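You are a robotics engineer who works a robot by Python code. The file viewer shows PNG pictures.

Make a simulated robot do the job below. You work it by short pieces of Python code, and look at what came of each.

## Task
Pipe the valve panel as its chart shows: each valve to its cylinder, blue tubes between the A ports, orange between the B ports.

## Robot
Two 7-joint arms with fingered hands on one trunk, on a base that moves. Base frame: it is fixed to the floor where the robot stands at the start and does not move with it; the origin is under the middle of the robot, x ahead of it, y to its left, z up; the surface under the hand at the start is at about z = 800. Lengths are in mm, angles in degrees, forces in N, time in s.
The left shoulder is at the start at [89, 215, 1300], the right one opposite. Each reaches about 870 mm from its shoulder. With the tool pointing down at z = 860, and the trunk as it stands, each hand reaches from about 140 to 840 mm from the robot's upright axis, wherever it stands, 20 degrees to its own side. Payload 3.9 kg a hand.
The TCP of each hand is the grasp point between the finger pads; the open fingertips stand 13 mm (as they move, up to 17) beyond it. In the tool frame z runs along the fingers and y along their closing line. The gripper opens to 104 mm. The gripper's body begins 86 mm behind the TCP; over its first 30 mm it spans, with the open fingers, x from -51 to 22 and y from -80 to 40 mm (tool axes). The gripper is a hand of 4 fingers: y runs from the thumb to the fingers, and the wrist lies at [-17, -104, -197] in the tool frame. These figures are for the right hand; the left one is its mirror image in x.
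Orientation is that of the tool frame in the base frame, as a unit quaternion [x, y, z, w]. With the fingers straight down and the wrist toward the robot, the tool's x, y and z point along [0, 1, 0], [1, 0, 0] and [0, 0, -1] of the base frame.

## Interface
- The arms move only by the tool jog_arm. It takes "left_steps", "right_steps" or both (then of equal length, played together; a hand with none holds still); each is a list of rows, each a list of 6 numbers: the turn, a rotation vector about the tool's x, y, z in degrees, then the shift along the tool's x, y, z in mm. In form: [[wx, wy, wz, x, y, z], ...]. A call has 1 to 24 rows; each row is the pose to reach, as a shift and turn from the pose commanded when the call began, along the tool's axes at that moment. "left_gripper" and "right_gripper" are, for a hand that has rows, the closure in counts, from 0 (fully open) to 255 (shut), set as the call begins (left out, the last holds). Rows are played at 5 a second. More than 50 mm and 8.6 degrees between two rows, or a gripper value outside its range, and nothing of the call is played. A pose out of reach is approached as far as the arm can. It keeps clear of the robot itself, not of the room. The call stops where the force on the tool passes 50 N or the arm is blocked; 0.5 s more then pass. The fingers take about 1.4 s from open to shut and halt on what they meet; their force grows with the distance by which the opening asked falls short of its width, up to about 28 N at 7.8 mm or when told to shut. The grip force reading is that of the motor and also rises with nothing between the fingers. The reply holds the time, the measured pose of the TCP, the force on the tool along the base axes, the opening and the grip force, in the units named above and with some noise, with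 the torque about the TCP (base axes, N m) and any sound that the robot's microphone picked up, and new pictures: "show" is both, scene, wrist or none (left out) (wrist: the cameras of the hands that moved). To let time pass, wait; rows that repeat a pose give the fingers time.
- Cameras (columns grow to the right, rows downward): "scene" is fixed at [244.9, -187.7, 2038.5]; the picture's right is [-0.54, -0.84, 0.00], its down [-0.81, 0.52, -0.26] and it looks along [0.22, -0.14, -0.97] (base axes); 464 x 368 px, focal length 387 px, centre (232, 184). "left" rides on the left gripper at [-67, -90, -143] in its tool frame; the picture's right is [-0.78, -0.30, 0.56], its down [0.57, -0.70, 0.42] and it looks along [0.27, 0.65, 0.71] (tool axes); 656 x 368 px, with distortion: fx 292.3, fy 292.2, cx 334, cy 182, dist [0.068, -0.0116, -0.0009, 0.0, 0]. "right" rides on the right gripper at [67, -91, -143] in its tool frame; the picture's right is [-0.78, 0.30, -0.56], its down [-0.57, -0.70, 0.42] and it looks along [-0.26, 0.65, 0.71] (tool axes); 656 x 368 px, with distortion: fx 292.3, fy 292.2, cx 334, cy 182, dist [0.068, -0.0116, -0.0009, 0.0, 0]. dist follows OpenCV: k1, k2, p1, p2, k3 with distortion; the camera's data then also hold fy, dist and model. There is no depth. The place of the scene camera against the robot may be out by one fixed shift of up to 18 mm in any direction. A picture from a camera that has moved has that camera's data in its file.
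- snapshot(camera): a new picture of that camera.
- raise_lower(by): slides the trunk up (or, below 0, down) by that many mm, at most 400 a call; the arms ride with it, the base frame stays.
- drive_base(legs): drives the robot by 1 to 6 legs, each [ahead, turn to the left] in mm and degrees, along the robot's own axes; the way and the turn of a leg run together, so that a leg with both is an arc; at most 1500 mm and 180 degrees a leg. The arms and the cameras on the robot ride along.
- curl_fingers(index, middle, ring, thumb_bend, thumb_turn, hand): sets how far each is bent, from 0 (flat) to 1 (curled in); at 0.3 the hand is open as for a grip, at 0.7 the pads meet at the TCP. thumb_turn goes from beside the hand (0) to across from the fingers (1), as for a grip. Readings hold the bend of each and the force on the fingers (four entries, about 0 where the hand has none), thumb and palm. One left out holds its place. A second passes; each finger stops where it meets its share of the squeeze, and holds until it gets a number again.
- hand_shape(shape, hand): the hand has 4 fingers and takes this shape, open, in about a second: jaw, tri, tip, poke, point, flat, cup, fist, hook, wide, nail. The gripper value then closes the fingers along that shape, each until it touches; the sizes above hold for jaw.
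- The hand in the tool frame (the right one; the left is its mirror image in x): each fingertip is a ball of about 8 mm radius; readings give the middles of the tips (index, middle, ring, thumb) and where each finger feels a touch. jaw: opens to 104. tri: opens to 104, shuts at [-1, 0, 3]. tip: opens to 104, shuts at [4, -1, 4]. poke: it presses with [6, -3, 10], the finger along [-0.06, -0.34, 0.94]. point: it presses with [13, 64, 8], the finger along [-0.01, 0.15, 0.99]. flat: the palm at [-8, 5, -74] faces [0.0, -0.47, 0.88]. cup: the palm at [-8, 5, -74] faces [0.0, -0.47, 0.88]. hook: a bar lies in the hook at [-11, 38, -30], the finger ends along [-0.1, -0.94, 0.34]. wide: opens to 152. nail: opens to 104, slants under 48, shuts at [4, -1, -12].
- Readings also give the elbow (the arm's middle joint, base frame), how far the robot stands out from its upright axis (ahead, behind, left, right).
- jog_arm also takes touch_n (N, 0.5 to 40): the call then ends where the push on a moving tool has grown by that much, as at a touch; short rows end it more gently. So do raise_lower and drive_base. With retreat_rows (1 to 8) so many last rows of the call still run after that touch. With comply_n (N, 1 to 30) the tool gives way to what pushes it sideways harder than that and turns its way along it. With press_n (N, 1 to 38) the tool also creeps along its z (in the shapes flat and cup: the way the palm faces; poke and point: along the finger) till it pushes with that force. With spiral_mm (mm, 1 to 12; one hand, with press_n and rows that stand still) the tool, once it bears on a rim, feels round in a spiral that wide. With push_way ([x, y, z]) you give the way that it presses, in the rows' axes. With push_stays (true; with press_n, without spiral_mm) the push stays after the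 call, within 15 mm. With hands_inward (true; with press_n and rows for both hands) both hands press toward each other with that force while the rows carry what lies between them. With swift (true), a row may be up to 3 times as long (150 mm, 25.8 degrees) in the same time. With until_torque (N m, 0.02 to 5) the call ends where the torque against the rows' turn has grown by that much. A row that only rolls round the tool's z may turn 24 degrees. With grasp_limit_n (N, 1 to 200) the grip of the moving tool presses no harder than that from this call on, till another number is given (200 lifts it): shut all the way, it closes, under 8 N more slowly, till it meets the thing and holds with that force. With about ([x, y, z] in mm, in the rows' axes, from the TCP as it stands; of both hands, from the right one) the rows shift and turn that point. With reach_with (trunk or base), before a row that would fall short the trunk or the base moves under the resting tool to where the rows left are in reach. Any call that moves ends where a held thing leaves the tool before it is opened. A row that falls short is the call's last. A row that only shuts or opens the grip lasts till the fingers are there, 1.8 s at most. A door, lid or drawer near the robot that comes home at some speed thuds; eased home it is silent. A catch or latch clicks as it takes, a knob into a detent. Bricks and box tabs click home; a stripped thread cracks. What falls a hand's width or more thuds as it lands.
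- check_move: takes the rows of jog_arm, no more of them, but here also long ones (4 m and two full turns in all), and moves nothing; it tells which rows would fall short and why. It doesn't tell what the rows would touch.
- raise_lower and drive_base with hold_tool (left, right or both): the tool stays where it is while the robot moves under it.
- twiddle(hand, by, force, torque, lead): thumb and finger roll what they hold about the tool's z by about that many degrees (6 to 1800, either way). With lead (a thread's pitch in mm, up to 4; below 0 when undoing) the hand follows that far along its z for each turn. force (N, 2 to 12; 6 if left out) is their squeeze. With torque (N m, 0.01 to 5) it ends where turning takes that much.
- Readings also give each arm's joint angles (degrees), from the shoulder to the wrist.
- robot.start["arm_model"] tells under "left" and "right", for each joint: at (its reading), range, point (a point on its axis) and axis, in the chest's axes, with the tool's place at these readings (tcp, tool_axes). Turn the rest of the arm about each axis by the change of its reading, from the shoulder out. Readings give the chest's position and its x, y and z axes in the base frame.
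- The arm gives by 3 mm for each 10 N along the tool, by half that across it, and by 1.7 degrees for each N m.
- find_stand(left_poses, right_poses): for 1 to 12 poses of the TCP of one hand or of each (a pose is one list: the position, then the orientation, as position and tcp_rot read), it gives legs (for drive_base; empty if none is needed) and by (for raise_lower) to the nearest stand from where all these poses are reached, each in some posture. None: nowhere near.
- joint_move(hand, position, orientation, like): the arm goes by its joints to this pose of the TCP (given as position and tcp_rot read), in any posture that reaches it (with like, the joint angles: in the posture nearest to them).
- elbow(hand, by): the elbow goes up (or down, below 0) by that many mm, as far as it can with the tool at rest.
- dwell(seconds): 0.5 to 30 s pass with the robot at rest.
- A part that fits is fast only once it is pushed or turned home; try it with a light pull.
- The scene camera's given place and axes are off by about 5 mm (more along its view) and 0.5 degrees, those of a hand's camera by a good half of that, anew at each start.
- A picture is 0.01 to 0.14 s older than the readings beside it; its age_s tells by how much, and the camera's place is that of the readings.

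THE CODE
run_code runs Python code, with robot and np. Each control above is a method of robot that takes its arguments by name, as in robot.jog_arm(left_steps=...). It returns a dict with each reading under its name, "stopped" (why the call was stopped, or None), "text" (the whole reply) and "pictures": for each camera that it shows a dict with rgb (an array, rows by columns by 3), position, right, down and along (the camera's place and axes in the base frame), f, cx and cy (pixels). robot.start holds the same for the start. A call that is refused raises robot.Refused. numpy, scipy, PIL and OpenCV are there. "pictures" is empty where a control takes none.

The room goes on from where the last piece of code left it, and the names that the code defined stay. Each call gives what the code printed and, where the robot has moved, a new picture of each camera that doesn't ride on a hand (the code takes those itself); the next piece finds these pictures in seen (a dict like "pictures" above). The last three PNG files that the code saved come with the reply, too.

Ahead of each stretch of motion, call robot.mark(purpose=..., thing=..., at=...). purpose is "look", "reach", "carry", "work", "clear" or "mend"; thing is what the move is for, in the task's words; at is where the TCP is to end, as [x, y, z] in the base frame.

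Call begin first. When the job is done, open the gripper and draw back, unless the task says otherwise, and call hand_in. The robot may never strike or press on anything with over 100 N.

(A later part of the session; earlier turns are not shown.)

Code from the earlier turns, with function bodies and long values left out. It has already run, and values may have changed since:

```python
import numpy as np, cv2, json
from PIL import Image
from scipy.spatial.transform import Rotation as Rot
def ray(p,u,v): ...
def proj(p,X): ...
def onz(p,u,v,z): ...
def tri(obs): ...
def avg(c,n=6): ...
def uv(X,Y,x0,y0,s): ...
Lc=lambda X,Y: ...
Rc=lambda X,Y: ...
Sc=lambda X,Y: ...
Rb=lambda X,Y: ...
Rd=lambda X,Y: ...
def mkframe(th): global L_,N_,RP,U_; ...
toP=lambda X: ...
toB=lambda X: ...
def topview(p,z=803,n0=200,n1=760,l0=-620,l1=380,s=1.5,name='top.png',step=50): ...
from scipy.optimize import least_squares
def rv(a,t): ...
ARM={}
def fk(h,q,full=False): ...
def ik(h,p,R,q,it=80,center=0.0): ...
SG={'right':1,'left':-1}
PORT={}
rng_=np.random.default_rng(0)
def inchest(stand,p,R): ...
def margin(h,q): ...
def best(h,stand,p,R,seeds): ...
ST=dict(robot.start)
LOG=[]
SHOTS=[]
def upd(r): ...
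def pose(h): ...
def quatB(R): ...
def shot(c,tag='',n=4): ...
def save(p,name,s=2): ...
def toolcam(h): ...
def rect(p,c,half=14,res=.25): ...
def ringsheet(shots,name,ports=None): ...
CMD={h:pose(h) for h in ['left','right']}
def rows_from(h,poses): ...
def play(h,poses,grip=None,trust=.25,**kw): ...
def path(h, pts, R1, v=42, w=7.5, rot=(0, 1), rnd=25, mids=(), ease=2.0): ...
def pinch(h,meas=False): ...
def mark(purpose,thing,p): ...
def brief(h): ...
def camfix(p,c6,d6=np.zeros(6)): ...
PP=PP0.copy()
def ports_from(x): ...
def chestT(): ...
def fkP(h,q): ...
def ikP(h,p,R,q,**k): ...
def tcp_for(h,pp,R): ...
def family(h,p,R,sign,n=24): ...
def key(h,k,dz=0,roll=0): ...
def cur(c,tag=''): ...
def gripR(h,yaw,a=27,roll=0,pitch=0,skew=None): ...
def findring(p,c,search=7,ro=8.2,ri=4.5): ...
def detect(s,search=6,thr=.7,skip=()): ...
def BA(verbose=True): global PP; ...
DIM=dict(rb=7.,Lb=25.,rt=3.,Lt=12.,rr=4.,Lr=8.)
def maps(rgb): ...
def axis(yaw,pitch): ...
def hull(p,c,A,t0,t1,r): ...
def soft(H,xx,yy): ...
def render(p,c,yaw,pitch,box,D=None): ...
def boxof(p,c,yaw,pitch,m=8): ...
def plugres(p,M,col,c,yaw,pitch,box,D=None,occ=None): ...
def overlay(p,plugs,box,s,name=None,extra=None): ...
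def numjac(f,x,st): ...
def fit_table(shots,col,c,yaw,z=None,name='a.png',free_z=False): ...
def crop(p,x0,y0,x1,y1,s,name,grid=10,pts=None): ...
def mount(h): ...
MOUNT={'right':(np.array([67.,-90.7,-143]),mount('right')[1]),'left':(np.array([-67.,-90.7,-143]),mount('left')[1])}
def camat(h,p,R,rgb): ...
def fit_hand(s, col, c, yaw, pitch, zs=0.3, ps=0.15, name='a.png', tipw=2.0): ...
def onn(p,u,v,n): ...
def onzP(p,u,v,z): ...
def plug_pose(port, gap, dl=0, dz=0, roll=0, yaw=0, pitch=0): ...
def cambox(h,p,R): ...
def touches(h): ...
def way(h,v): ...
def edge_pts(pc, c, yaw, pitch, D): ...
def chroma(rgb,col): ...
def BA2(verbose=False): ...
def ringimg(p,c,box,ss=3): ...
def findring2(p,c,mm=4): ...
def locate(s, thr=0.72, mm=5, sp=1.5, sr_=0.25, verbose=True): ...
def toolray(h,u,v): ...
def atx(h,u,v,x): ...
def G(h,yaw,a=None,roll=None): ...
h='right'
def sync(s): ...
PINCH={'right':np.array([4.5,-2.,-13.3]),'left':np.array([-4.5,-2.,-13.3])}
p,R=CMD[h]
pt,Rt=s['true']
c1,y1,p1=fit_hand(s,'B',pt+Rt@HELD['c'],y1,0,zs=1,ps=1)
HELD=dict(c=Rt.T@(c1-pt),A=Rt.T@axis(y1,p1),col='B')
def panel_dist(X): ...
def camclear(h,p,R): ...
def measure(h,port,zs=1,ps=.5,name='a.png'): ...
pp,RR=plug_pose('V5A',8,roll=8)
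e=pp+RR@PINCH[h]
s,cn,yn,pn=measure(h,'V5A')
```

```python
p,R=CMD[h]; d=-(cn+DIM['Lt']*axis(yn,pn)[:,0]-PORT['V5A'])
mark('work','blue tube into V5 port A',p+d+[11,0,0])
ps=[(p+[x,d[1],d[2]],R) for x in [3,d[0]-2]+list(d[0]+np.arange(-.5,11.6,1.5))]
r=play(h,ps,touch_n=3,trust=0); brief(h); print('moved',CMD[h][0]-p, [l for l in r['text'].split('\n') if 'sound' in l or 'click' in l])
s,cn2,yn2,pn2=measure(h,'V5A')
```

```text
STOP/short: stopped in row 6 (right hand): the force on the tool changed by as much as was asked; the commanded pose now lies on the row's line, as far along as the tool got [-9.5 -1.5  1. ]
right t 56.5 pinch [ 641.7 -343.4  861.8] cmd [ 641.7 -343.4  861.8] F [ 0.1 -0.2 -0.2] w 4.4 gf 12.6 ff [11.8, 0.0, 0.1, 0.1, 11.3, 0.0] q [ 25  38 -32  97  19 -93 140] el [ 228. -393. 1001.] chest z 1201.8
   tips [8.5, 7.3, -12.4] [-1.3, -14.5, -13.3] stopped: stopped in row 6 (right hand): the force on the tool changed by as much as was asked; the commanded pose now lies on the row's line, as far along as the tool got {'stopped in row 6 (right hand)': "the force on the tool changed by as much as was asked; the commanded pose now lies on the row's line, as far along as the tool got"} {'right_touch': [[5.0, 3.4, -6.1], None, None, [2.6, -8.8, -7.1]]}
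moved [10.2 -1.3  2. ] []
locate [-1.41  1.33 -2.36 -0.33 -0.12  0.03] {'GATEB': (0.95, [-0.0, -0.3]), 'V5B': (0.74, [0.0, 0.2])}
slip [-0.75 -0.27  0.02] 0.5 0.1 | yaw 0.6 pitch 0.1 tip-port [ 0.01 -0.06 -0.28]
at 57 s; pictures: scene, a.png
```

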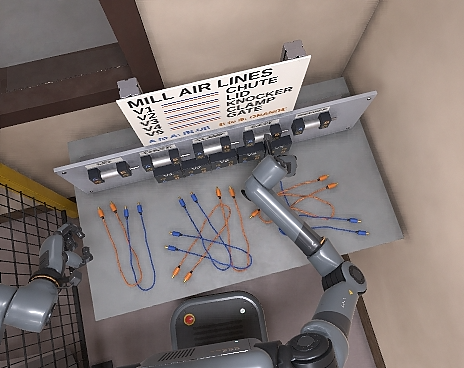

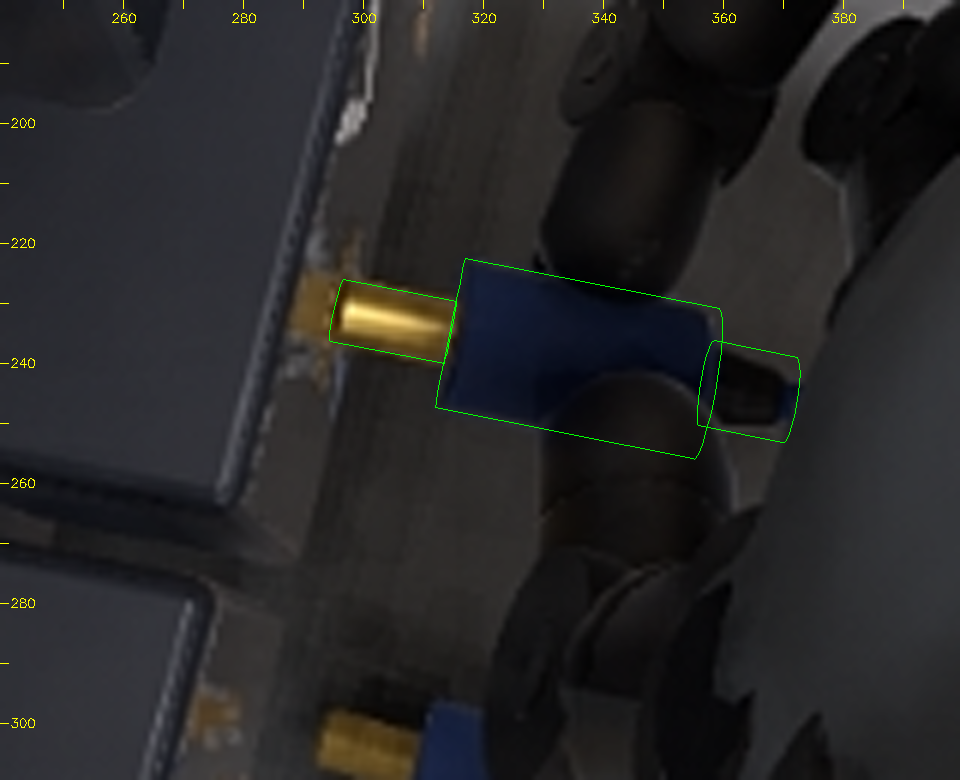

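```python
s_before=s; p,R=CMD[h]
r=play(h,[CMD[h]]*3,press_n=12,spiral_mm=4,push_way=way(h,[1,0,0])); brief(h); print(r['text'].split('chest axes')[1])
s,cn2,yn2,pn2=measure(h,'V5A'); print('true move',s['true'][0]-s_before['true'][0])
```

```text
right t 73.6 pinch [ 645.7 -343.6  851.6] cmd [ 645.7 -343.6  851.6] F [-2.9  1.6 -0.1] w 2.9 gf 16.4 ff [11.5, 0.0, 0.0, 0.1, 13.1, 0.1] q [ 23  37 -32  96  15 -89 140] el [ 222. -387.  991.] chest z 1201.7
   tips [8.3, 6.4, -10.6] [-0.3, -13.8, -13.0] stopped: None {'the right tool went since the first touch': [5.6, -1.3, -8.7]} {'right_touch': [[5.3, 2.8, -7.9], None, None, [4.6, -9.4, -4.9]], 'the right tool went since the first touch': [5.6, -1.3, -8.7]}
: [[0.9143, -0.405, 0.0002], [0.405, 0.9143, -0.0001], [-0.0001, 0.0002, 1.0]]
locate [-0.05  2.05 -0.94 -0.    0.01  0.02] {'V5B': (0.75, [0.0, -0.1])}
slip [-3.81 -1.32  0.02] -4.3 0.1 | yaw -4.0 pitch 3.4 tip-port [ 2.37 -1.43 -7.56]
true move [ 6.16  0.49 -8.68]
at 74 s; pictures: scene, a.png
```

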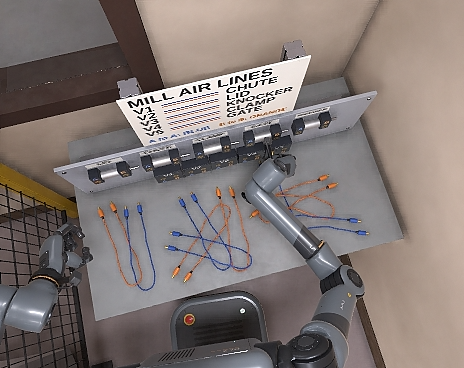

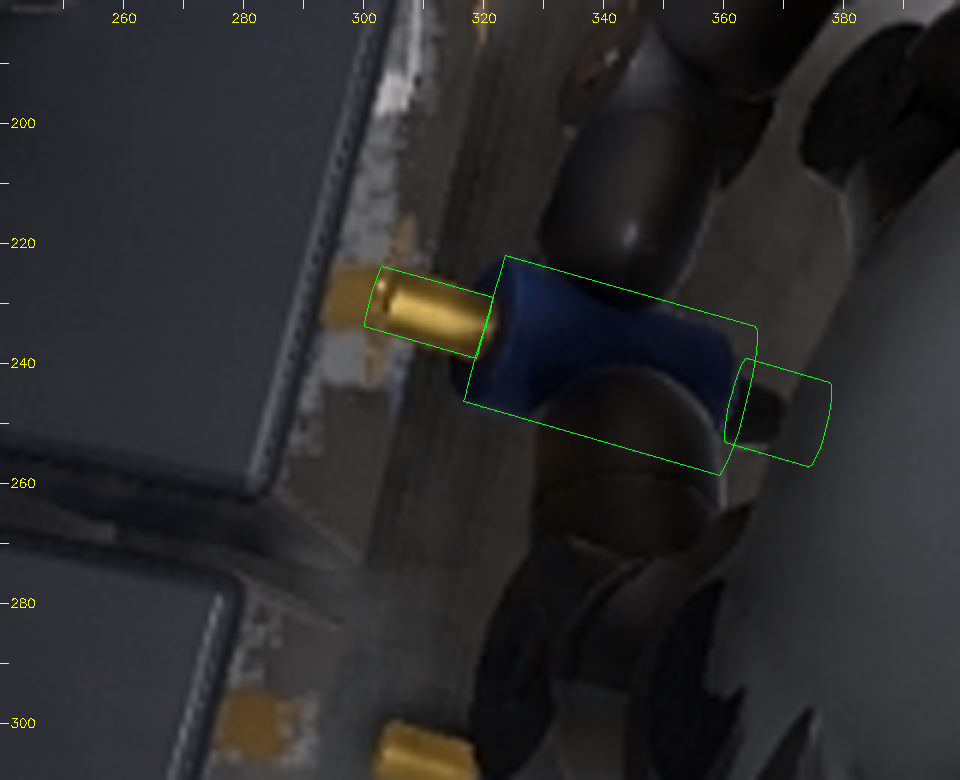

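```python
s=SHOTS[-1]; sb=s_before; sa=SHOTS[-3]
ims=[]
for t in (sa,sb,s):
    im=crop(t['p'],270,200,380,270,7,None); ims.append((255*(im/255.)**.55).astype(np.uint8))
pt,Rt=s['true']; piv_tool=np.array([4.,-3.,-12.5]); 
pt0,Rt0=sb['true']; print('pivot before',pt0+Rt0@piv_tool-PORT['V5A'],'now',pt+Rt@piv_tool-PORT['V5A'])
o2=[]
for pit in(15,25,35):
    A=axis(-2,pit); c0=pt+Rt@HELD['c']-14*np.array([1,0,0])+13*A[:,0]
    c,y,pi=fit_hand(s,'B',c0,-2,pit,zs=3,ps=3,name=None); print(pit,c-PORT['V5A'],y,'tip',c+11*axis(y,pi)[:,0]-PORT['V5A'])
    im=overlay(s['pk'],[(c,y,pi)],[270,200,380,270],7,None,extra=proj(s['pk'],toB(PORT['V5A']))); o2.append((255*(im/255.)**.55).astype(np.uint8))
Image.fromarray(np.hstack([np.vstack(ims),np.vstack(o2)])).save('a.png')
```

```text
pivot before [-25.98  -1.79   1.17] now [-20.56  -1.32  -7.62]
15 [-8.17 -0.11 -4.85] -1.6742125221428248 tip [ 2.45 -0.42 -2.  ]
25 [-7.93  0.25 -2.72] 0.5185677468571344 tip [2.04 0.34 1.93]
35 [-7.68  0.58 -0.76] 2.9485248052673905 tip [1.32 1.04 5.55]
at 74 s; pictures: a.png
```

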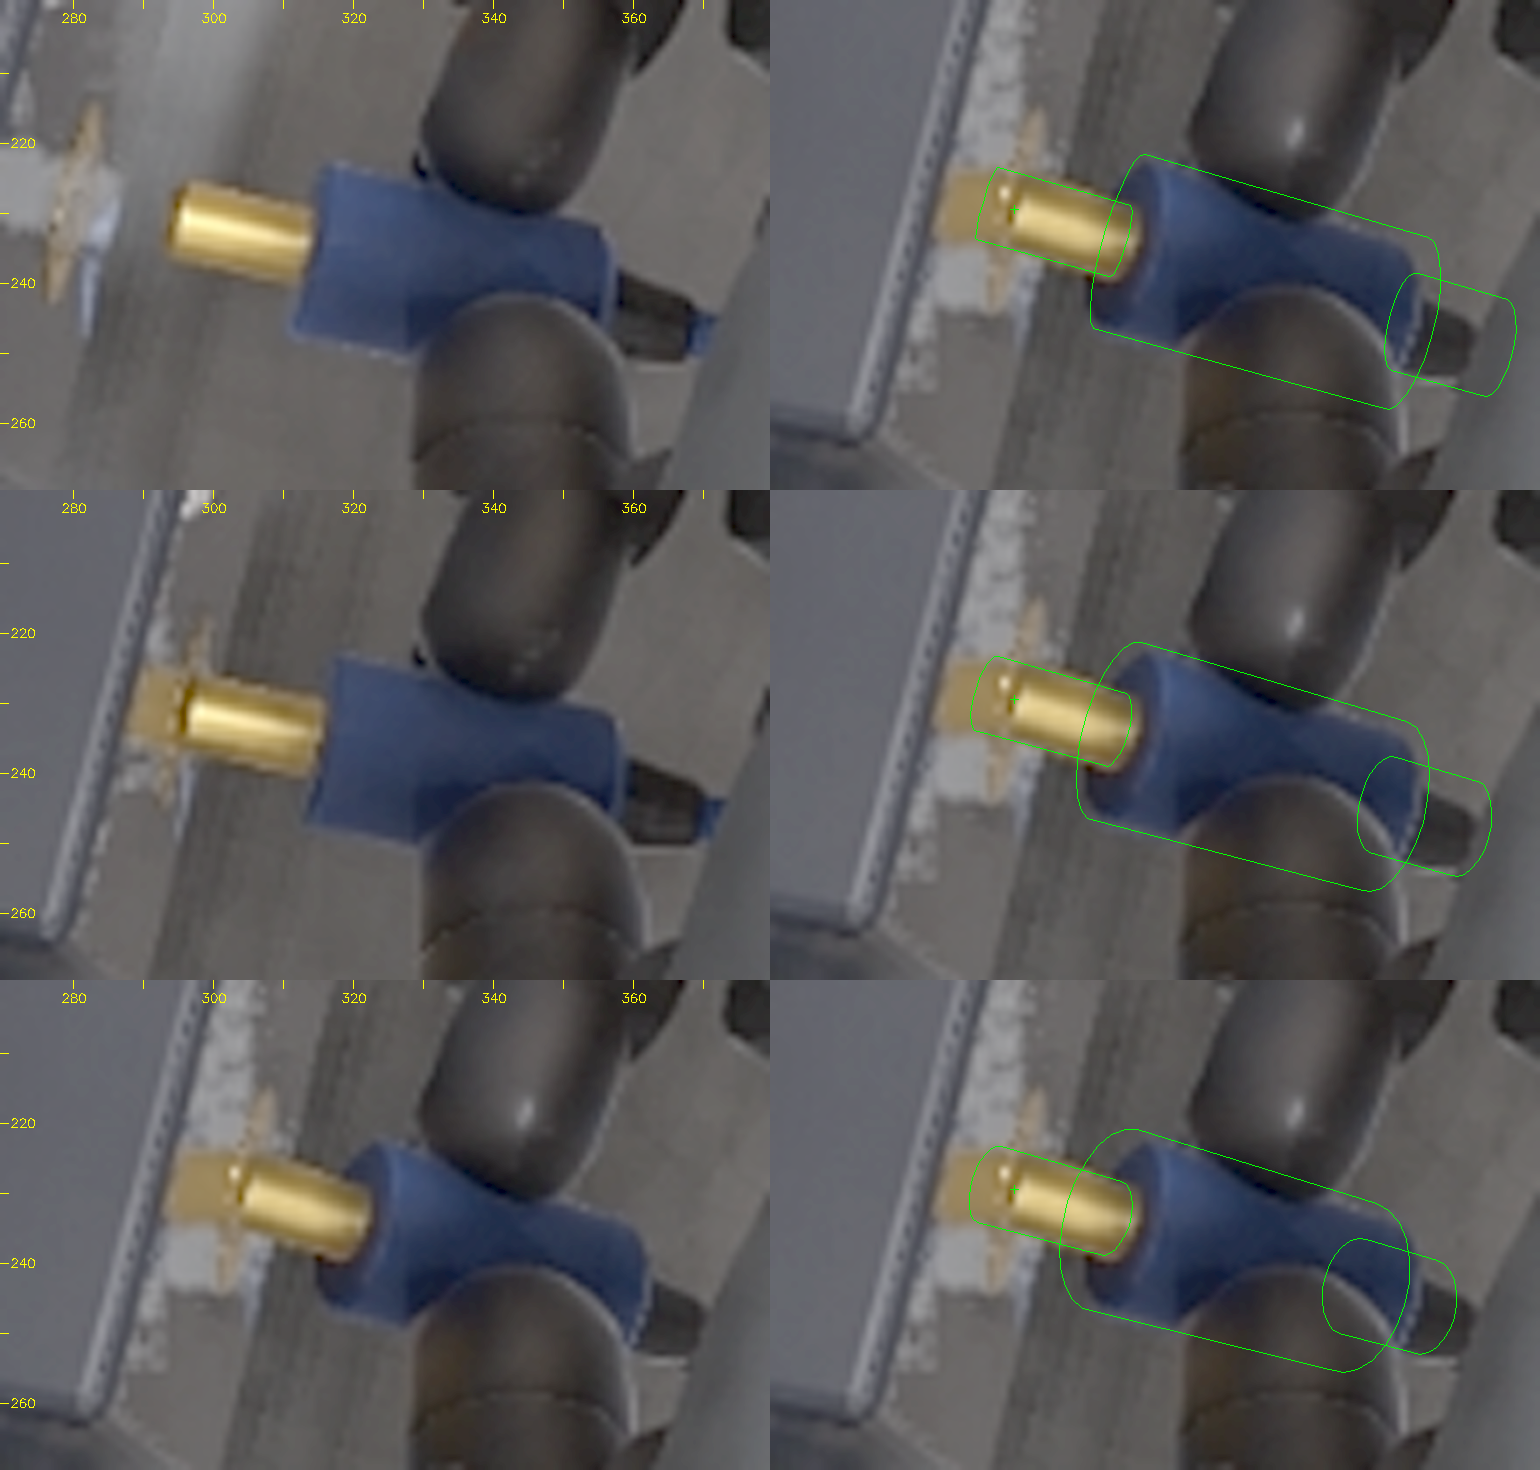

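```python
def handpts(h,p,R):
    s=SG[h]; L=np.array([[12,45,-20],[0,-55,-15],[5,0,-3],[-51,40,-30],[22,45,-60],[-51,-80,-110],[22,-80,-110],[-51,20,-110],[90,-105,-165],[67,-91,-125],[-17,-104,-197]],float)*[s,1,1]
    return p+L@R.T
def obs_pose(h,campos,targets,q0,qlike,w=1):
    s=SG[h]
    def res(q):
        p,R,pts=fkP(h,q); pc=camat(h,p,R,None); uvs=proj(pc,toB(targets)); H=handpts(h,p,R)
        uu=(uvs[:,0]-334)*(-s)
        lo,hi=ARM[h]['rng'].T; m=np.minimum(q-lo,hi-q)
        return np.r_[(toP(pc['position'])-campos)/[8,25,15],np.maximum(0,70-uu)/5,np.maximum(0,uu-260)/10,np.maximum(0,abs(uvs[:,1]-184)-140)/5,
                     np.maximum(0,H[:,0]-640)/3,np.maximum(0,880-H[:,2])/3,np.maximum(0,25-m)/3,(q-qlike)/60*w]
    best_=None
    for i in range(8):
        so=least_squares(res,np.array(q0,float)+rng_.normal(0,25,7)*(i>0),diff_step=1e-3)
        if best_ is None or so.cost<best_.cost: best_=so
    return best_.x,best_.cost
T=np.array([PORT[k] for k in['V5B','V3A','KNOCKERB','CLAMPA']])
ql=np.array(ST['left_joint angles'])
for like in ([50,50,-60,100,-130,80,-40],ql):
    q,cst=obs_pose('left',np.array([590,190,960]),T,like,np.array(like,float)); p,R,pts=fkP('left',q); pc=camat('left',p,R,None)
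    np.set_printoptions(precision=2); print(round(cst,1),q.round(),'tcp',p.round(),'cam',toP(pc['position']).round(),'wrist',pts[5].round(),'elbow',pts[3].round(),'\n',proj(pc,toB(T)).round().tolist(),'\n',R.T, 'turn',np.degrees(Rot.from_matrix(CMD['left'][1].T@R).magnitude()))
    ps=path('left',[p+R@PINCH['left']],R); print(len(ps),robot.check_move(left_steps=rows_from('left',ps[:24]))['text'][:300])
```

```text
1.0 [  4.  37. -15.  99. -78.  76. -49.] tcp [516.  22. 938.] cam [590. 189. 960.] wrist [ 514.  234. 1007.] elbow [207. 382. 968.] 
 [[517.0, 227.0], [548.0, 187.0], [519.0, 303.0], [594.0, 324.0]] 
 [[-0.86 -0.09  0.5 ]
 [-0.47 -0.22 -0.85]
 [ 0.19 -0.97  0.15]] turn 128.90643254479087
20 every row is in reach
left fingertips at the last pose, as now bent (base frame): [[497.0, -129.0, 916.0], [494.0, -92.0, 938.0], [481.0, -80.0, 950.0], [508.0, -125.0, 951.0]]
1.2 [ -2.  21.  -7.  93. -79.  77. -89.] tcp [523.  20. 948.] cam [590. 191. 961.] wrist [504. 242. 949.] elbow [171. 317. 929.] 
 [[445.0, 129.0], [448.0, 85.0], [479.0, 186.0], [534.0, 167.0]] 
 [[-1.   -0.01  0.01]
 [-0.   -0.47 -0.89]
 [ 0.01 -0.88  0.47]] turn 117.09880755763768
18 every row is in reach
left fingertips at the last pose, as now bent (base frame): [[512.0, -142.0, 926.0], [504.0, -100.0, 929.0], [489.0, -85.0, 928.0], [509.0, -123.0, 958.0]]
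at 74 s; pictures: scene
```

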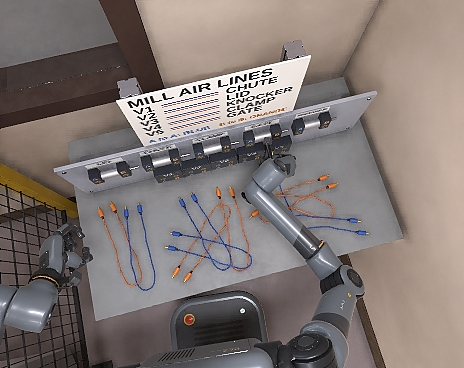

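```python
q,cst=obs_pose('left',np.array([590,190,960]),T,[4,37,-15,99,-78,76,-49],np.array([50,50,-60,100,-130,80,-40.])); p,R,pts=fkP('left',q)
ps=path('left',[p+R@PINCH['left']],R)
print(np.min([handpts('left',*x)[:,2].min() for x in ps]),np.max([handpts('left',*x)[:,0].max() for x in ps]),len(ps))
mark('look','blue tube at V5 port A',p)
r=play('left',ps); brief('left')
so=cur('left','observer'); locate(so,thr=.6); save(so['p'],'b.png')
q=proj(so['pk'],toB(PORT['V5A'])).astype(int); im=crop(so['p'],q[0]-45,q[1]-35,q[0]+35,q[1]+35,12,None,pts=proj(so['pk'],toB([PORT[k] for k in('V5A','V5B','V4B','V4A')]))); Image.fromarray((255*(im/255.)**.7).astype(np.uint8)).save('a.png')
```

```text
882.9655143599297 609.7928238128671 21
left t 78.4 pinch [555.6  22.9 933.4] cmd [556.4  22.8 935.2] F [ 0.6 -0.   0. ] w 19.4 gf 0.2 ff [0.0, 0.0, 0.0, 0.0, 0.1, 0.0] q [  5  37 -17 100 -83  63 -35] el [215. 379. 967.] chest z 1200.5
   tips [-10.0, 17.3, -12.4] [1.2, -19.2, -13.3] stopped: None {} {'right_touch': [[5.5, 2.9, -6.9], None, None, [5.4, -8.8, -5.4]]}
locate [-0.63 -1.53  0.69  0.15  0.02 -0.27] {'CHUTEB': (0.95, [0.0, 0.0]), 'CLAMPA': (0.91, [0.1, -0.0]), 'CLAMPB': (0.89, [0.0, 0.0]), 'GATEA': (0.84, [-0.1, 0.1]), 'GATEB': (0.86, [-0.0, 0.3]), 'KNOCKERA': (0.77, [-0.2, -0.2]), 'V1A': (0.95, [-0.2, 0.0]), 'V1B': (0.95, [-0.1, -0.1]), 'V2A': (0.91, [0.0, -0.1]), 'V2B': (0.87, [0.2, -0.3]), 'V3A': (0.61, [0.3, 0.7]), 'V3B': (0.81, [0.1, 0.2]), 'V4A': (0.61, [0.2, -0.8])}
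at 78 s; pictures: scene, b.png, a.png
```

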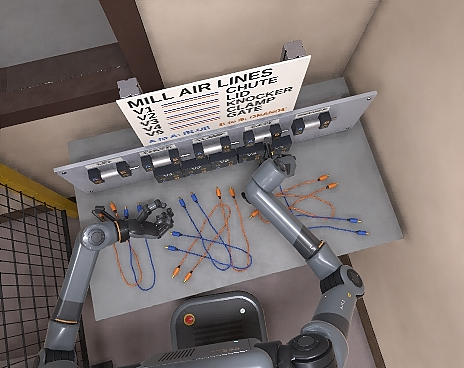

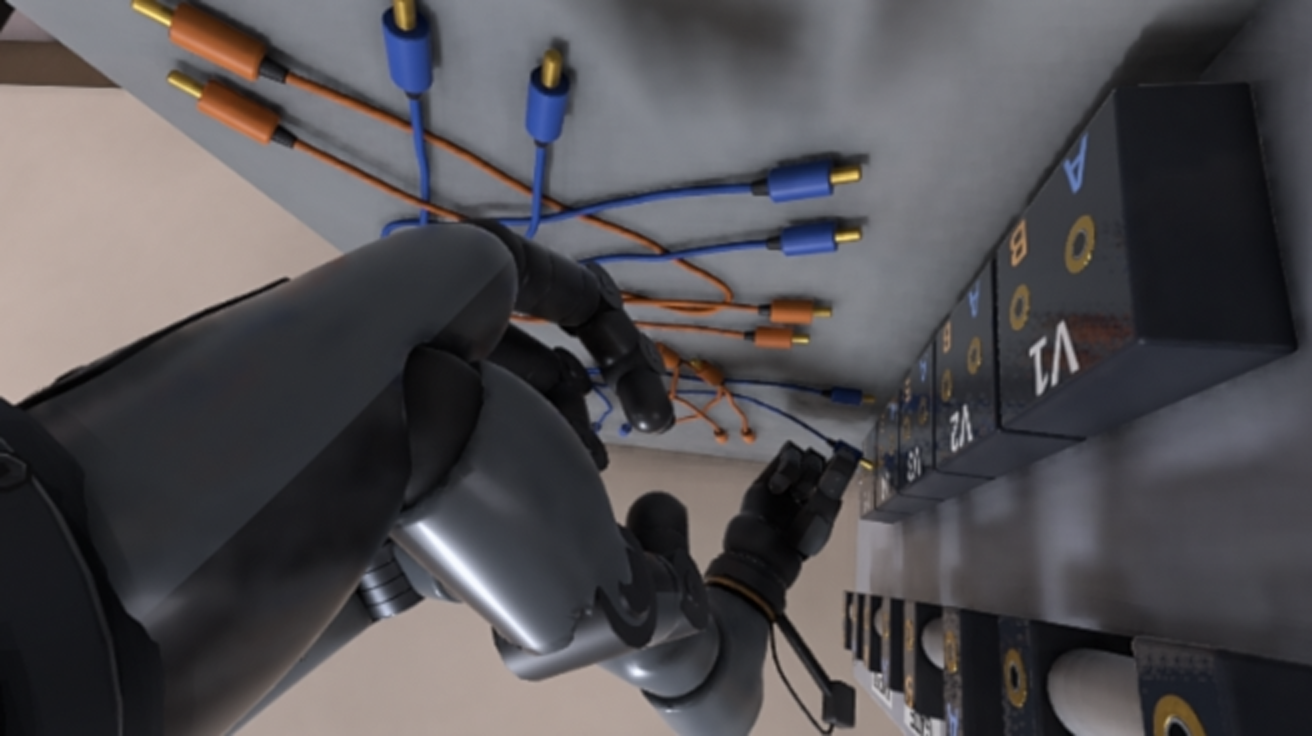

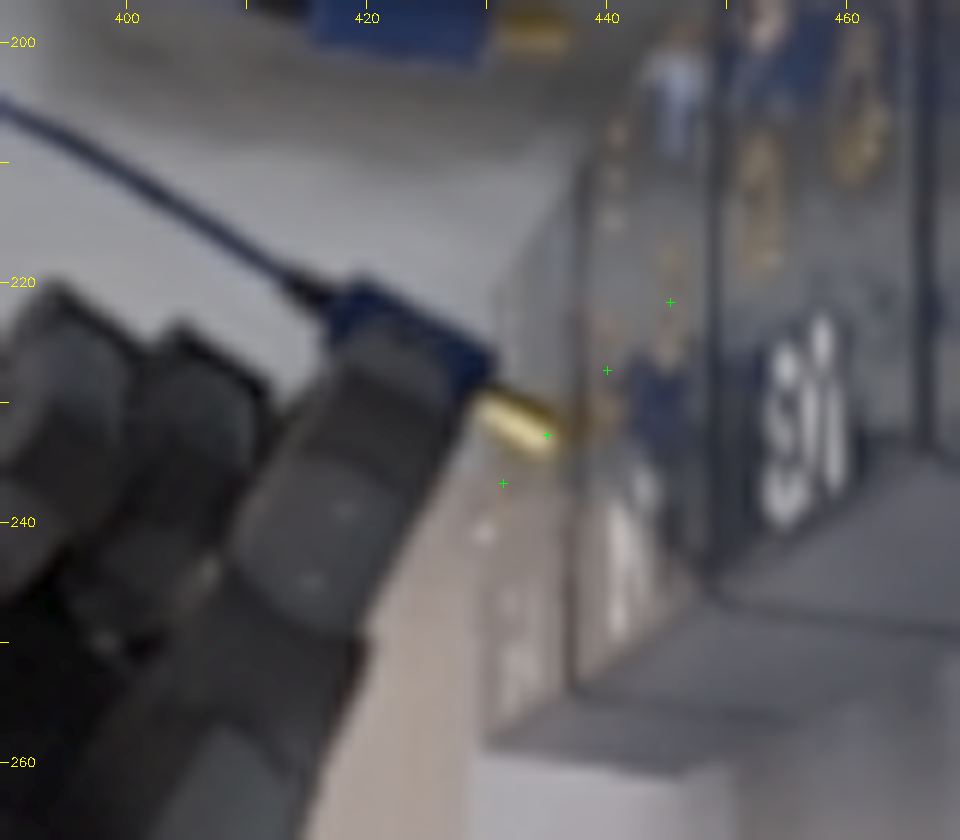

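```python
def side(port,tag='',name=None,plug=None,o='left',s_=10,hw=(45,35,35)):
    so=cur(o,'obs '+tag); 
    if OBS.get(o) is not None and np.allclose(OBS[o]['cmd'][0],CMD[o][0]): so['pk']=dict(OBS[o]['pk'],rgb=so['p']['rgb']); so['true']=OBS[o]['true']
    else: locate(so,thr=.75); OBS[o]=so
    q=proj(so['pk'],toB(PORT[port])).round().astype(int); sg=np.sign(proj(so['pk'],toB(PORT[port]-[20,0,0]))[0]-q[0])
    box=[max(0,q[0]-(hw[0] if sg<0 else hw[1]-10)),max(0,q[1]-hw[2]),min(656,q[0]+(hw[1]-10 if sg<0 else hw[0])),min(368,q[1]+hw[2])]
    im=overlay(so['pk'],[plug] if plug else [],box,s_,None,extra=proj(so['pk'],toB([PORT[port],PORT[port]-[40,0,0]]))); im=(255*(im/255.)**.7).astype(np.uint8)
    if proj(so['pk'],toB(PORT[port]+[0,0,20]))[1]>q[1]: im=im[::-1,::-1]
    if name: Image.fromarray(im).save(name)
    return so,im
OBS={'left':None,'right':None}
h='right'
_,im0=side('V5A')
p,R=CMD[h]
mark('mend','blue tube into V5 port A',p+[0,0,9])
r=play(h,[(p+[0,0,z],R) for z in(1.5,3,4.5,6,7.5,9)],press_n=5,push_way=way(h,[1,0,0])); brief(h)
_,im1=side('V5A'); Image.fromarray(np.hstack([im0,im1])).save('b.png')
s,cn2,yn2,pn2=measure(h,'V5A')
```

```text
locate [-0.67 -1.5   0.68  0.15  0.01 -0.25] {'CHUTEB': (0.95, [-0.0, 0.1]), 'CLAMPA': (0.91, [0.1, -0.0]), 'CLAMPB': (0.89, [0.0, 0.0]), 'GATEA': (0.83, [-0.1, 0.1]), 'GATEB': (0.85, [0.0, 0.2]), 'KNOCKERA': (0.77, [-0.2, -0.2]), 'V1A': (0.96, [-0.1, 0.1]), 'V1B': (0.95, [-0.0, -0.1]), 'V2A': (0.92, [0.0, -0.1]), 'V2B': (0.87, [0.2, -0.3]), 'V3B': (0.81, [0.1, 0.3])}
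right t 79.9 pinch [ 647.6 -343.3  857.8] cmd [ 647.6 -343.3  857.8] F [-4.6 -0.3 -6.1] w 1.9 gf 20.3 ff [19.1, 0.1, 0.0, 0.1, 19.1, 0.0] q [ 23  37 -31  96  15 -90 139] el [ 220. -390.  993.] chest z 1200.0
   tips [8.3, 6.4, -10.6] [-0.7, -13.1, -13.2] stopped: None {} {'right_touch': [[7.4, 3.0, -6.0], None, None, [2.8, -9.0, -4.9]]}
locate [-1.78  0.96 -1.32 -0.06 -0.1   0.01] {'GATEB': (0.94, [-0.1, -0.1])}
slip [-4.16 -0.25  0.01] 1.6 -0.1 | yaw 1.7 pitch 2.7 tip-port [ 2.23 -0.15 -1.99]
at 80 s; pictures: scene, b.png, a.png
```

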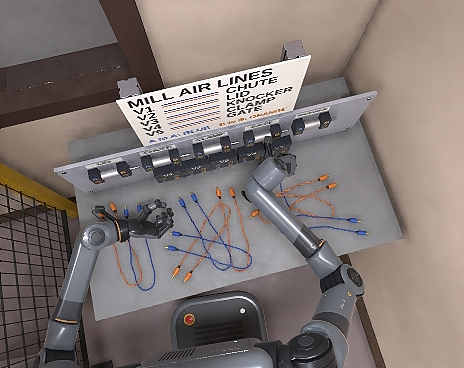

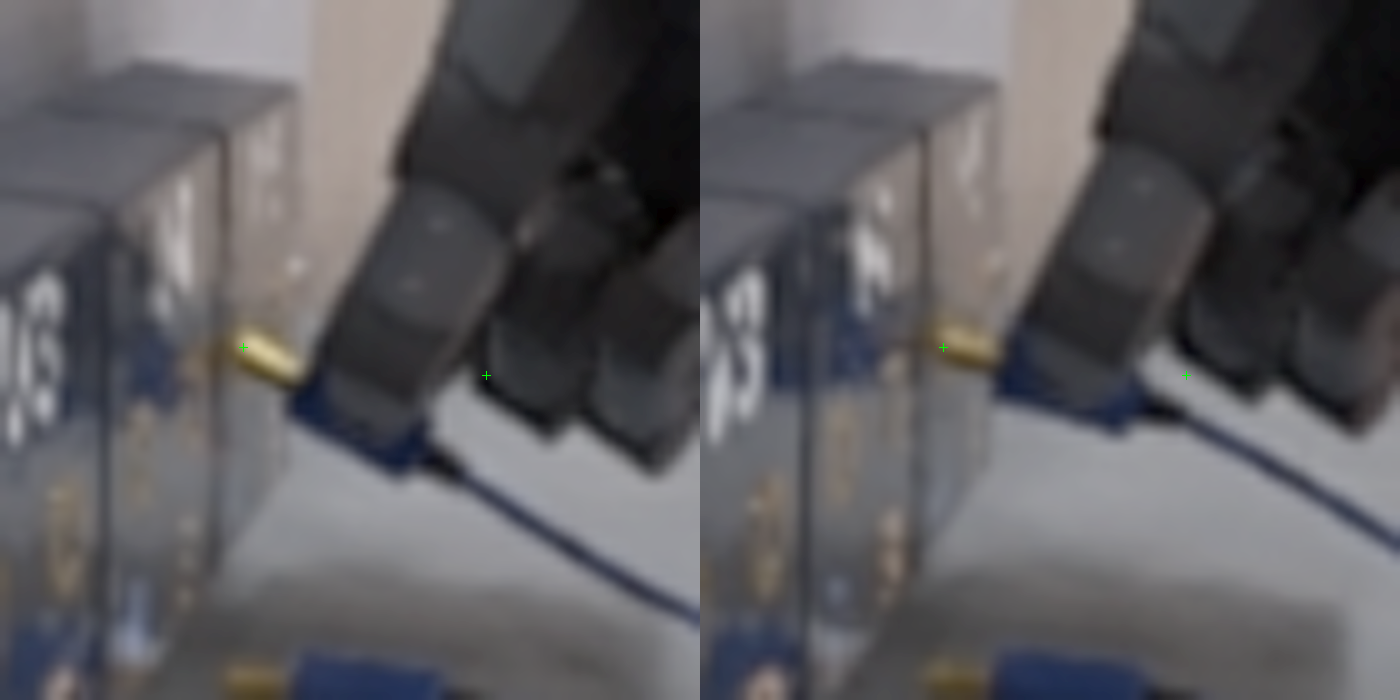

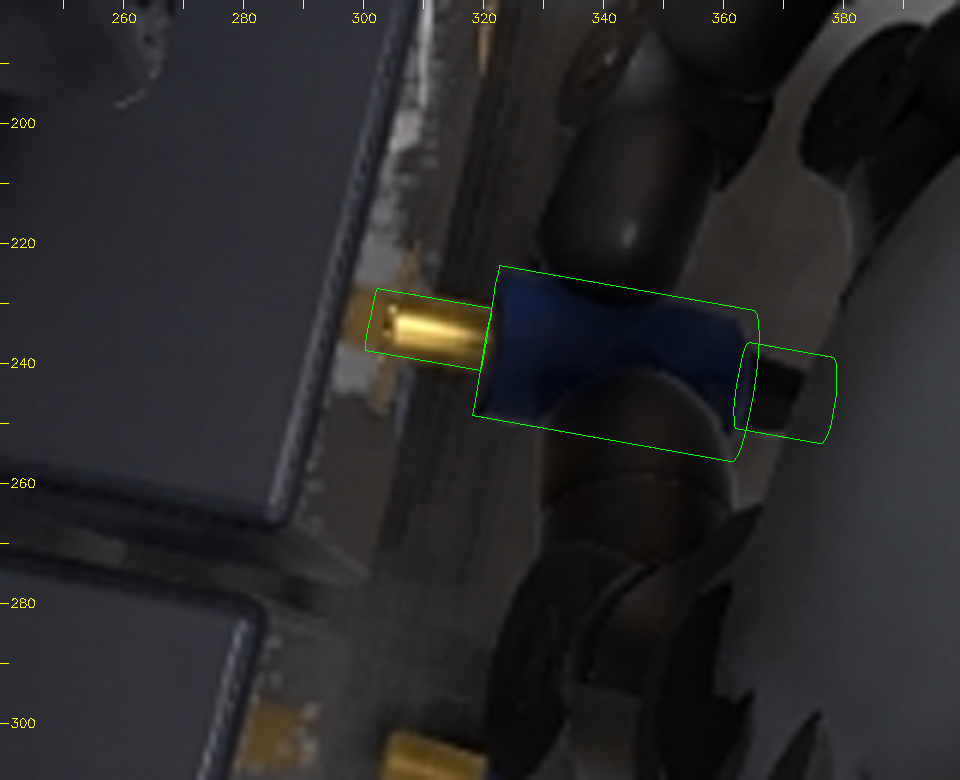

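```python
p,R=CMD[h]
r=play(h,[(p+[0,0,z],R) for z in(1,2,3,4,4,4)],press_n=6,push_way=way(h,[1,0,0])); brief(h); print(r['text'].split('chest axes')[1])
_,im1=side('V5A',name='b.png')
s,cn2,yn2,pn2=measure(h,'V5A')
```

```text
right t 81.3 pinch [ 647.  -343.3  861.1] cmd [ 647.  -343.3  861.1] F [-4.9 -1.6 -6.2] w 1.3 gf 19.7 ff [20.4, 0.0, 0.1, 0.0, 19.5, 0.0] q [ 24  37 -31  96  15 -91 139] el [ 224. -388.  994.] chest z 1200.0
   tips [7.6, 8.1, -10.4] [-0.7, -13.1, -13.2] stopped: None {} {'right_touch': [[6.9, 4.0, -6.3], None, None, [3.2, -9.3, -5.1]]}
: [[0.9142, -0.4054, -0.0003], [0.4054, 0.9142, 0.0005], [0.0, -0.0006, 1.0]]
locate [ 0.4   1.17 -0.61 -0.07  0.03  0.01] {'GATEB': (0.95, [0.0, -0.1])}
slip [-4.63  0.1  -0.02] 3.9 -0.1 | yaw 4.0 pitch 2.8 tip-port [3.27 0.82 2.03]
at 82 s; pictures: scene, b.png, a.png
```

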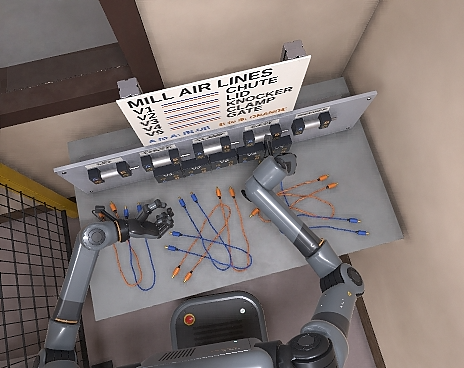

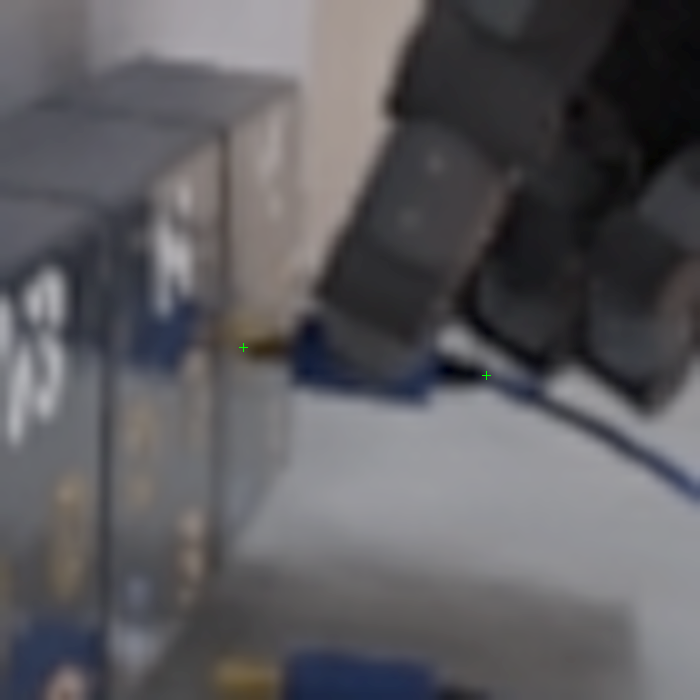

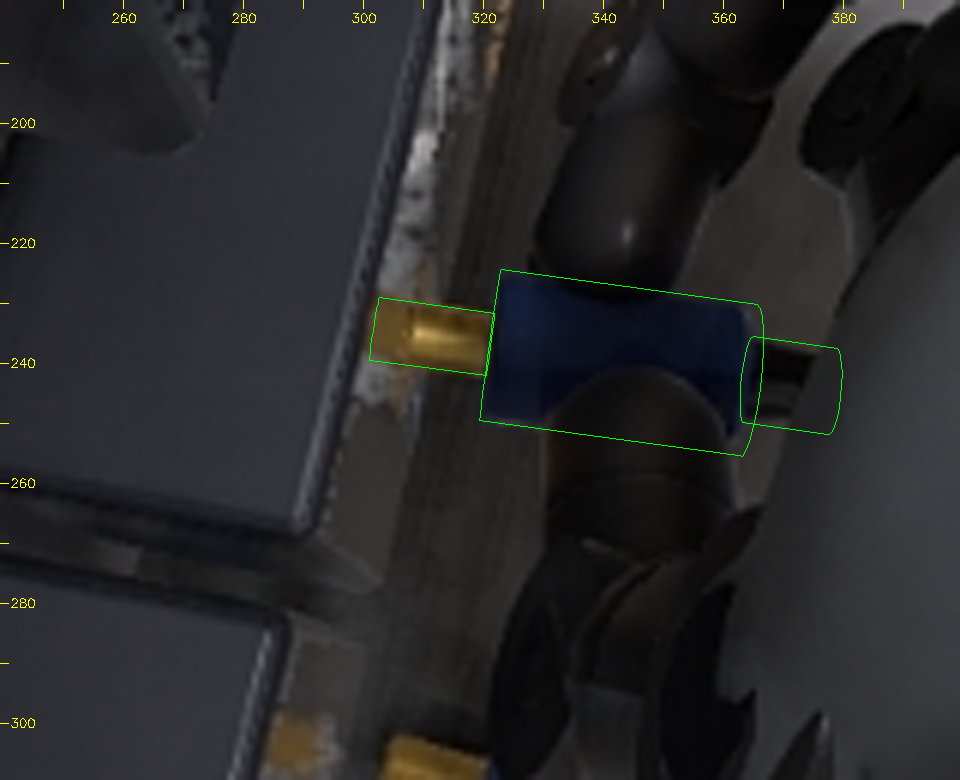

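```python
p,R=CMD[h]; print('cam clear',camclear(h,s['true'][0]+[8,0,-1],s['true'][1]))
mark('work','blue tube into V5 port A',p+[8,0,-1])
r=play(h,[(p+[x,-.3,-1.6],R) for x in(0,1,2,3,4,5,6,7,8,9,10)],touch_n=14,trust=0); brief(h); print(r['text'].split('chest axes')[1])
_,im1=side('V5A',name='b.png')
s,cn2,yn2,pn2=measure(h,'V5A')
```

```text
cam clear 13.50081518250806
right t 84.2 pinch [ 653.3 -343.7  861.5] cmd [ 657.  -343.6  859.5] F [-13.3   0.6  -3.2] w 2.2 gf 19.9 ff [18.4, 0.1, 0.0, 0.0, 20.6, 0.0] q [ 25  36 -31  95  15 -90 139] el [ 231. -381.  991.] chest z 1200.0
   tips [8.0, 7.0, -10.8] [-1.4, -12.6, -13.2] stopped: None {} {'right_touch': [[6.4, 2.5, -5.8], None, None, [1.0, -8.1, -6.5]]}
: [[0.9141, -0.4055, 0.0017], [0.4055, 0.9141, 0.0001], [-0.0016, 0.0006, 1.0]]
locate [0. 0. 0. 0. 0. 0.] {}
slip [-8.4   0.6  -0.04] 4.6 0.0 | yaw 4.7 pitch 2.9 tip-port [ 9.09 -0.04  1.04]
at 84 s; pictures: scene, b.png, a.png
```

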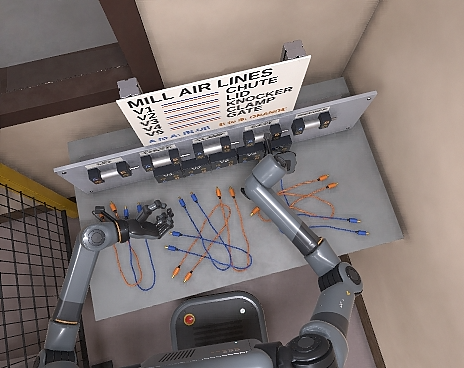

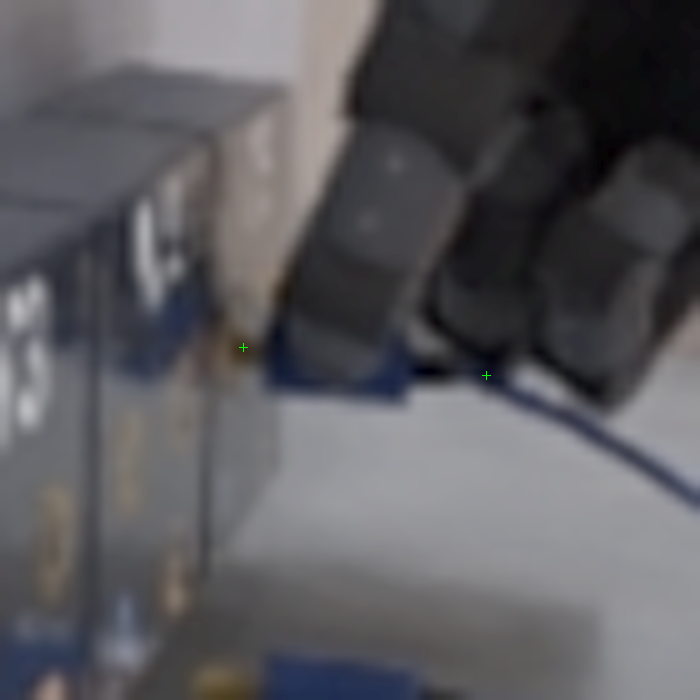

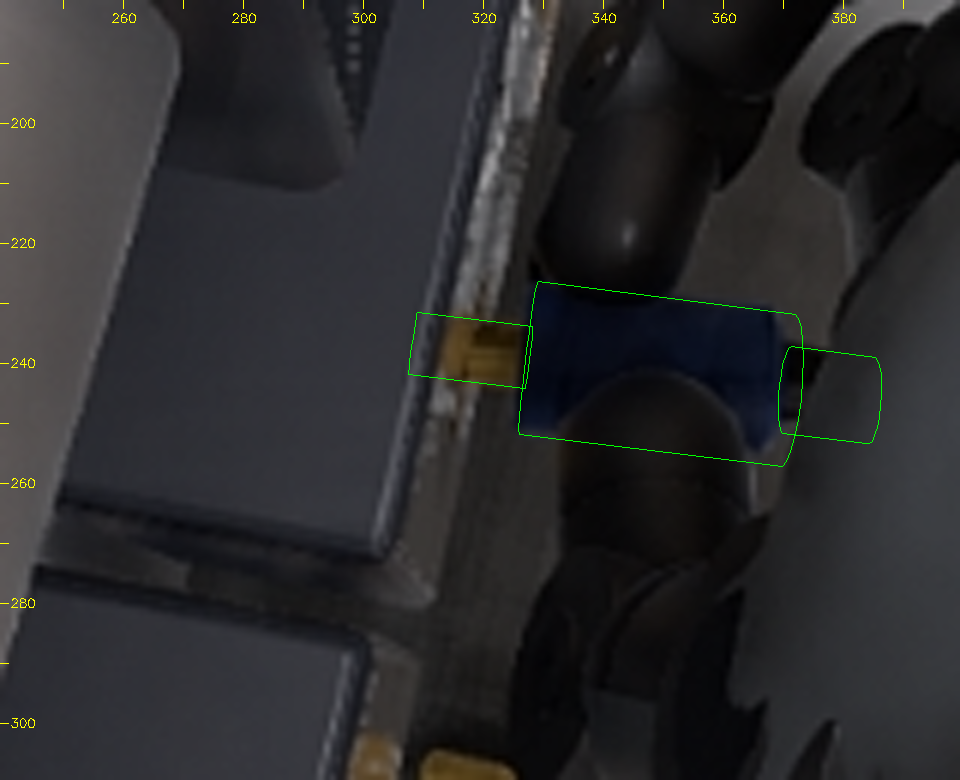

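```python
ims=[]
p=avg('right',12); im=crop(p,295,210,385,270,10,None); ims.append((255*(im/255.)**.5).astype(np.uint8))
p=avg('left',12); im=crop(p,400,205,460,255,12,None,grid=0); ims.append((255*(im[::-1,::-1]/255.)**.55).astype(np.uint8))
Image.fromarray(np.hstack(ims)).save('a.png')
print([ (l['t'],k,v) for l in LOG for k,v in l.items() if 'sound' in k or 'hear' in k or 'mic' in k])
print([l['text'][-200:] for l in LOG if 'thud' in l.get('text','') or 'click' in l.get('text','')])
```

```text
[]
[]
at 84 s; pictures: a.png
```

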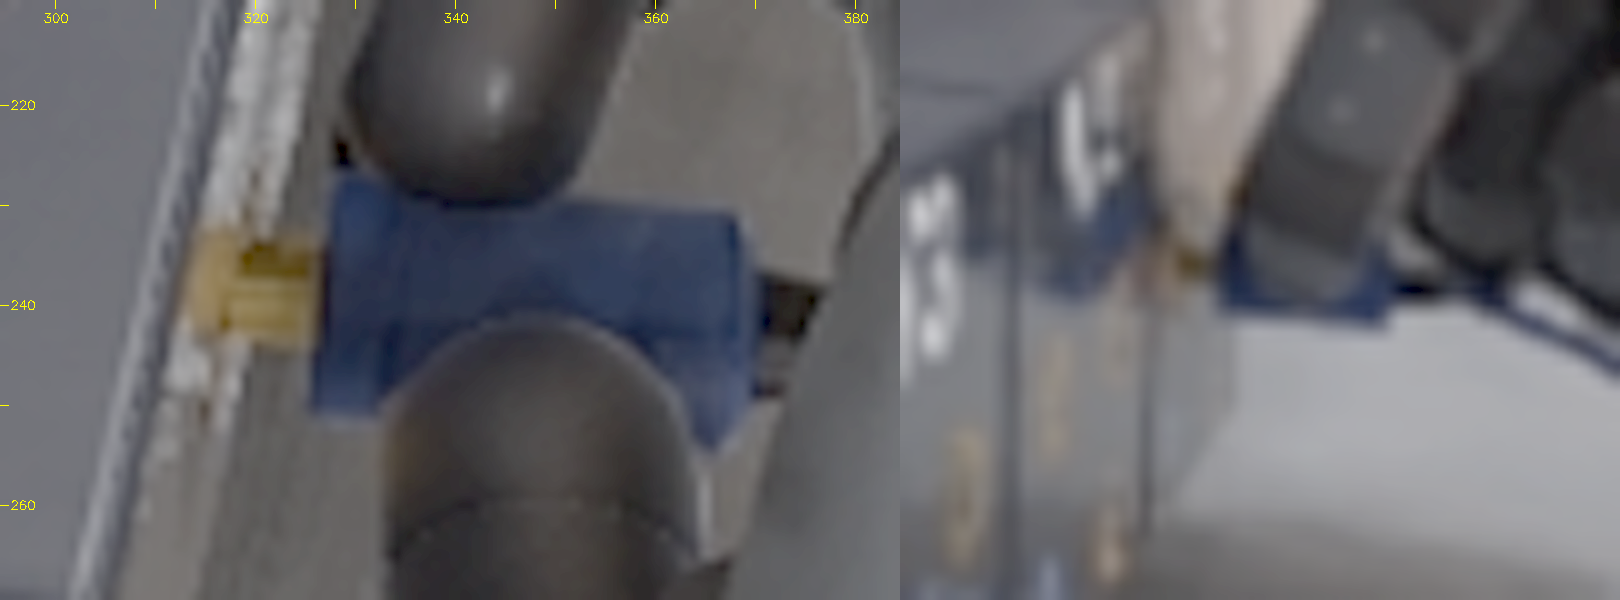

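```python
p,R=CMD[h]
def about(p,R,c,yaw=0,pitch=0,roll=0,d=(0,0,0)):
    Q=axis(yaw,pitch)@Rot.from_euler('x',roll,degrees=True).as_matrix(); return c+Q@(p-c)+np.array(d,float),Q@R
c=PORT['V5A']+[3,0,0]
ps=[about(p,R,c,-5*f,3*f,d=(x,0,-.3*f)) for f,x in[(.3,-1.5),(.7,-2.5),(1,-2.5),(1,-2.5),(1,-2.5)]]
r=play(h,ps,trust=0); brief(h)
p,R=CMD[h]
r=play(h,[(p+[x,0,0],R) for x in(1,2,3,4,5,6,6,6)],touch_n=16,trust=0); brief(h); print(r['text'].split('chest axes')[1])
def zoom(port=None):
    ims=[]; s=cur(h,'zoom'); u0=285 if h=='right' else 283
    im=crop(s['p'],u0,205,u0+100,275,8,None); ims.append((255*(im/255.)**.5).astype(np.uint8))
    if port: ims.append(cv2.resize(side(port,o='left' if h=='right' else 'right')[1],(560,560)))
    Image.fromarray(np.hstack(ims)).save('a.png'); return s
zoom('V5A');
```

```text
right t 85.3 pinch [ 653.1 -341.6  861.7] cmd [ 654.  -342.5  858.6] F [-8.1  0.2 -3.9] w 2.4 gf 19.8 ff [20.8, 0.0, 0.0, 0.1, 22.5, 0.0] q [ 24  34 -31  95  11 -91 145] el [ 226. -381.  987.] chest z 1199.8
   tips [7.3, 8.1, -10.8] [-1.4, -12.6, -13.2] stopped: None {} {'right_touch': [[7.7, 4.0, -5.7], None, None, [1.7, -8.0, -5.6]]}
right t 87.1 pinch [ 657.9 -342.8  861.4] cmd [ 660.  -342.5  858.6] F [-12.5   1.5  -3.5] w 2.7 gf 19.8 ff [24.1, 0.0, 0.0, 0.0, 22.4, 0.0] q [ 24  34 -31  94  11 -90 145] el [ 229. -374.  989.] chest z 1201.3
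   tips [8.4, 6.7, -11.0] [-1.2, -13.1, -13.1] stopped: None {'heard': 'snap'} {'right_touch': [[7.4, 3.4, -6.1], None, None, [2.5, -8.5, -6.4]]}
: [[0.9141, -0.4056, 0.0014], [0.4056, 0.9141, 0.0001], [-0.0013, 0.0005, 1.0]]
heard: snap
at 87 s; pictures: scene, a.png
```

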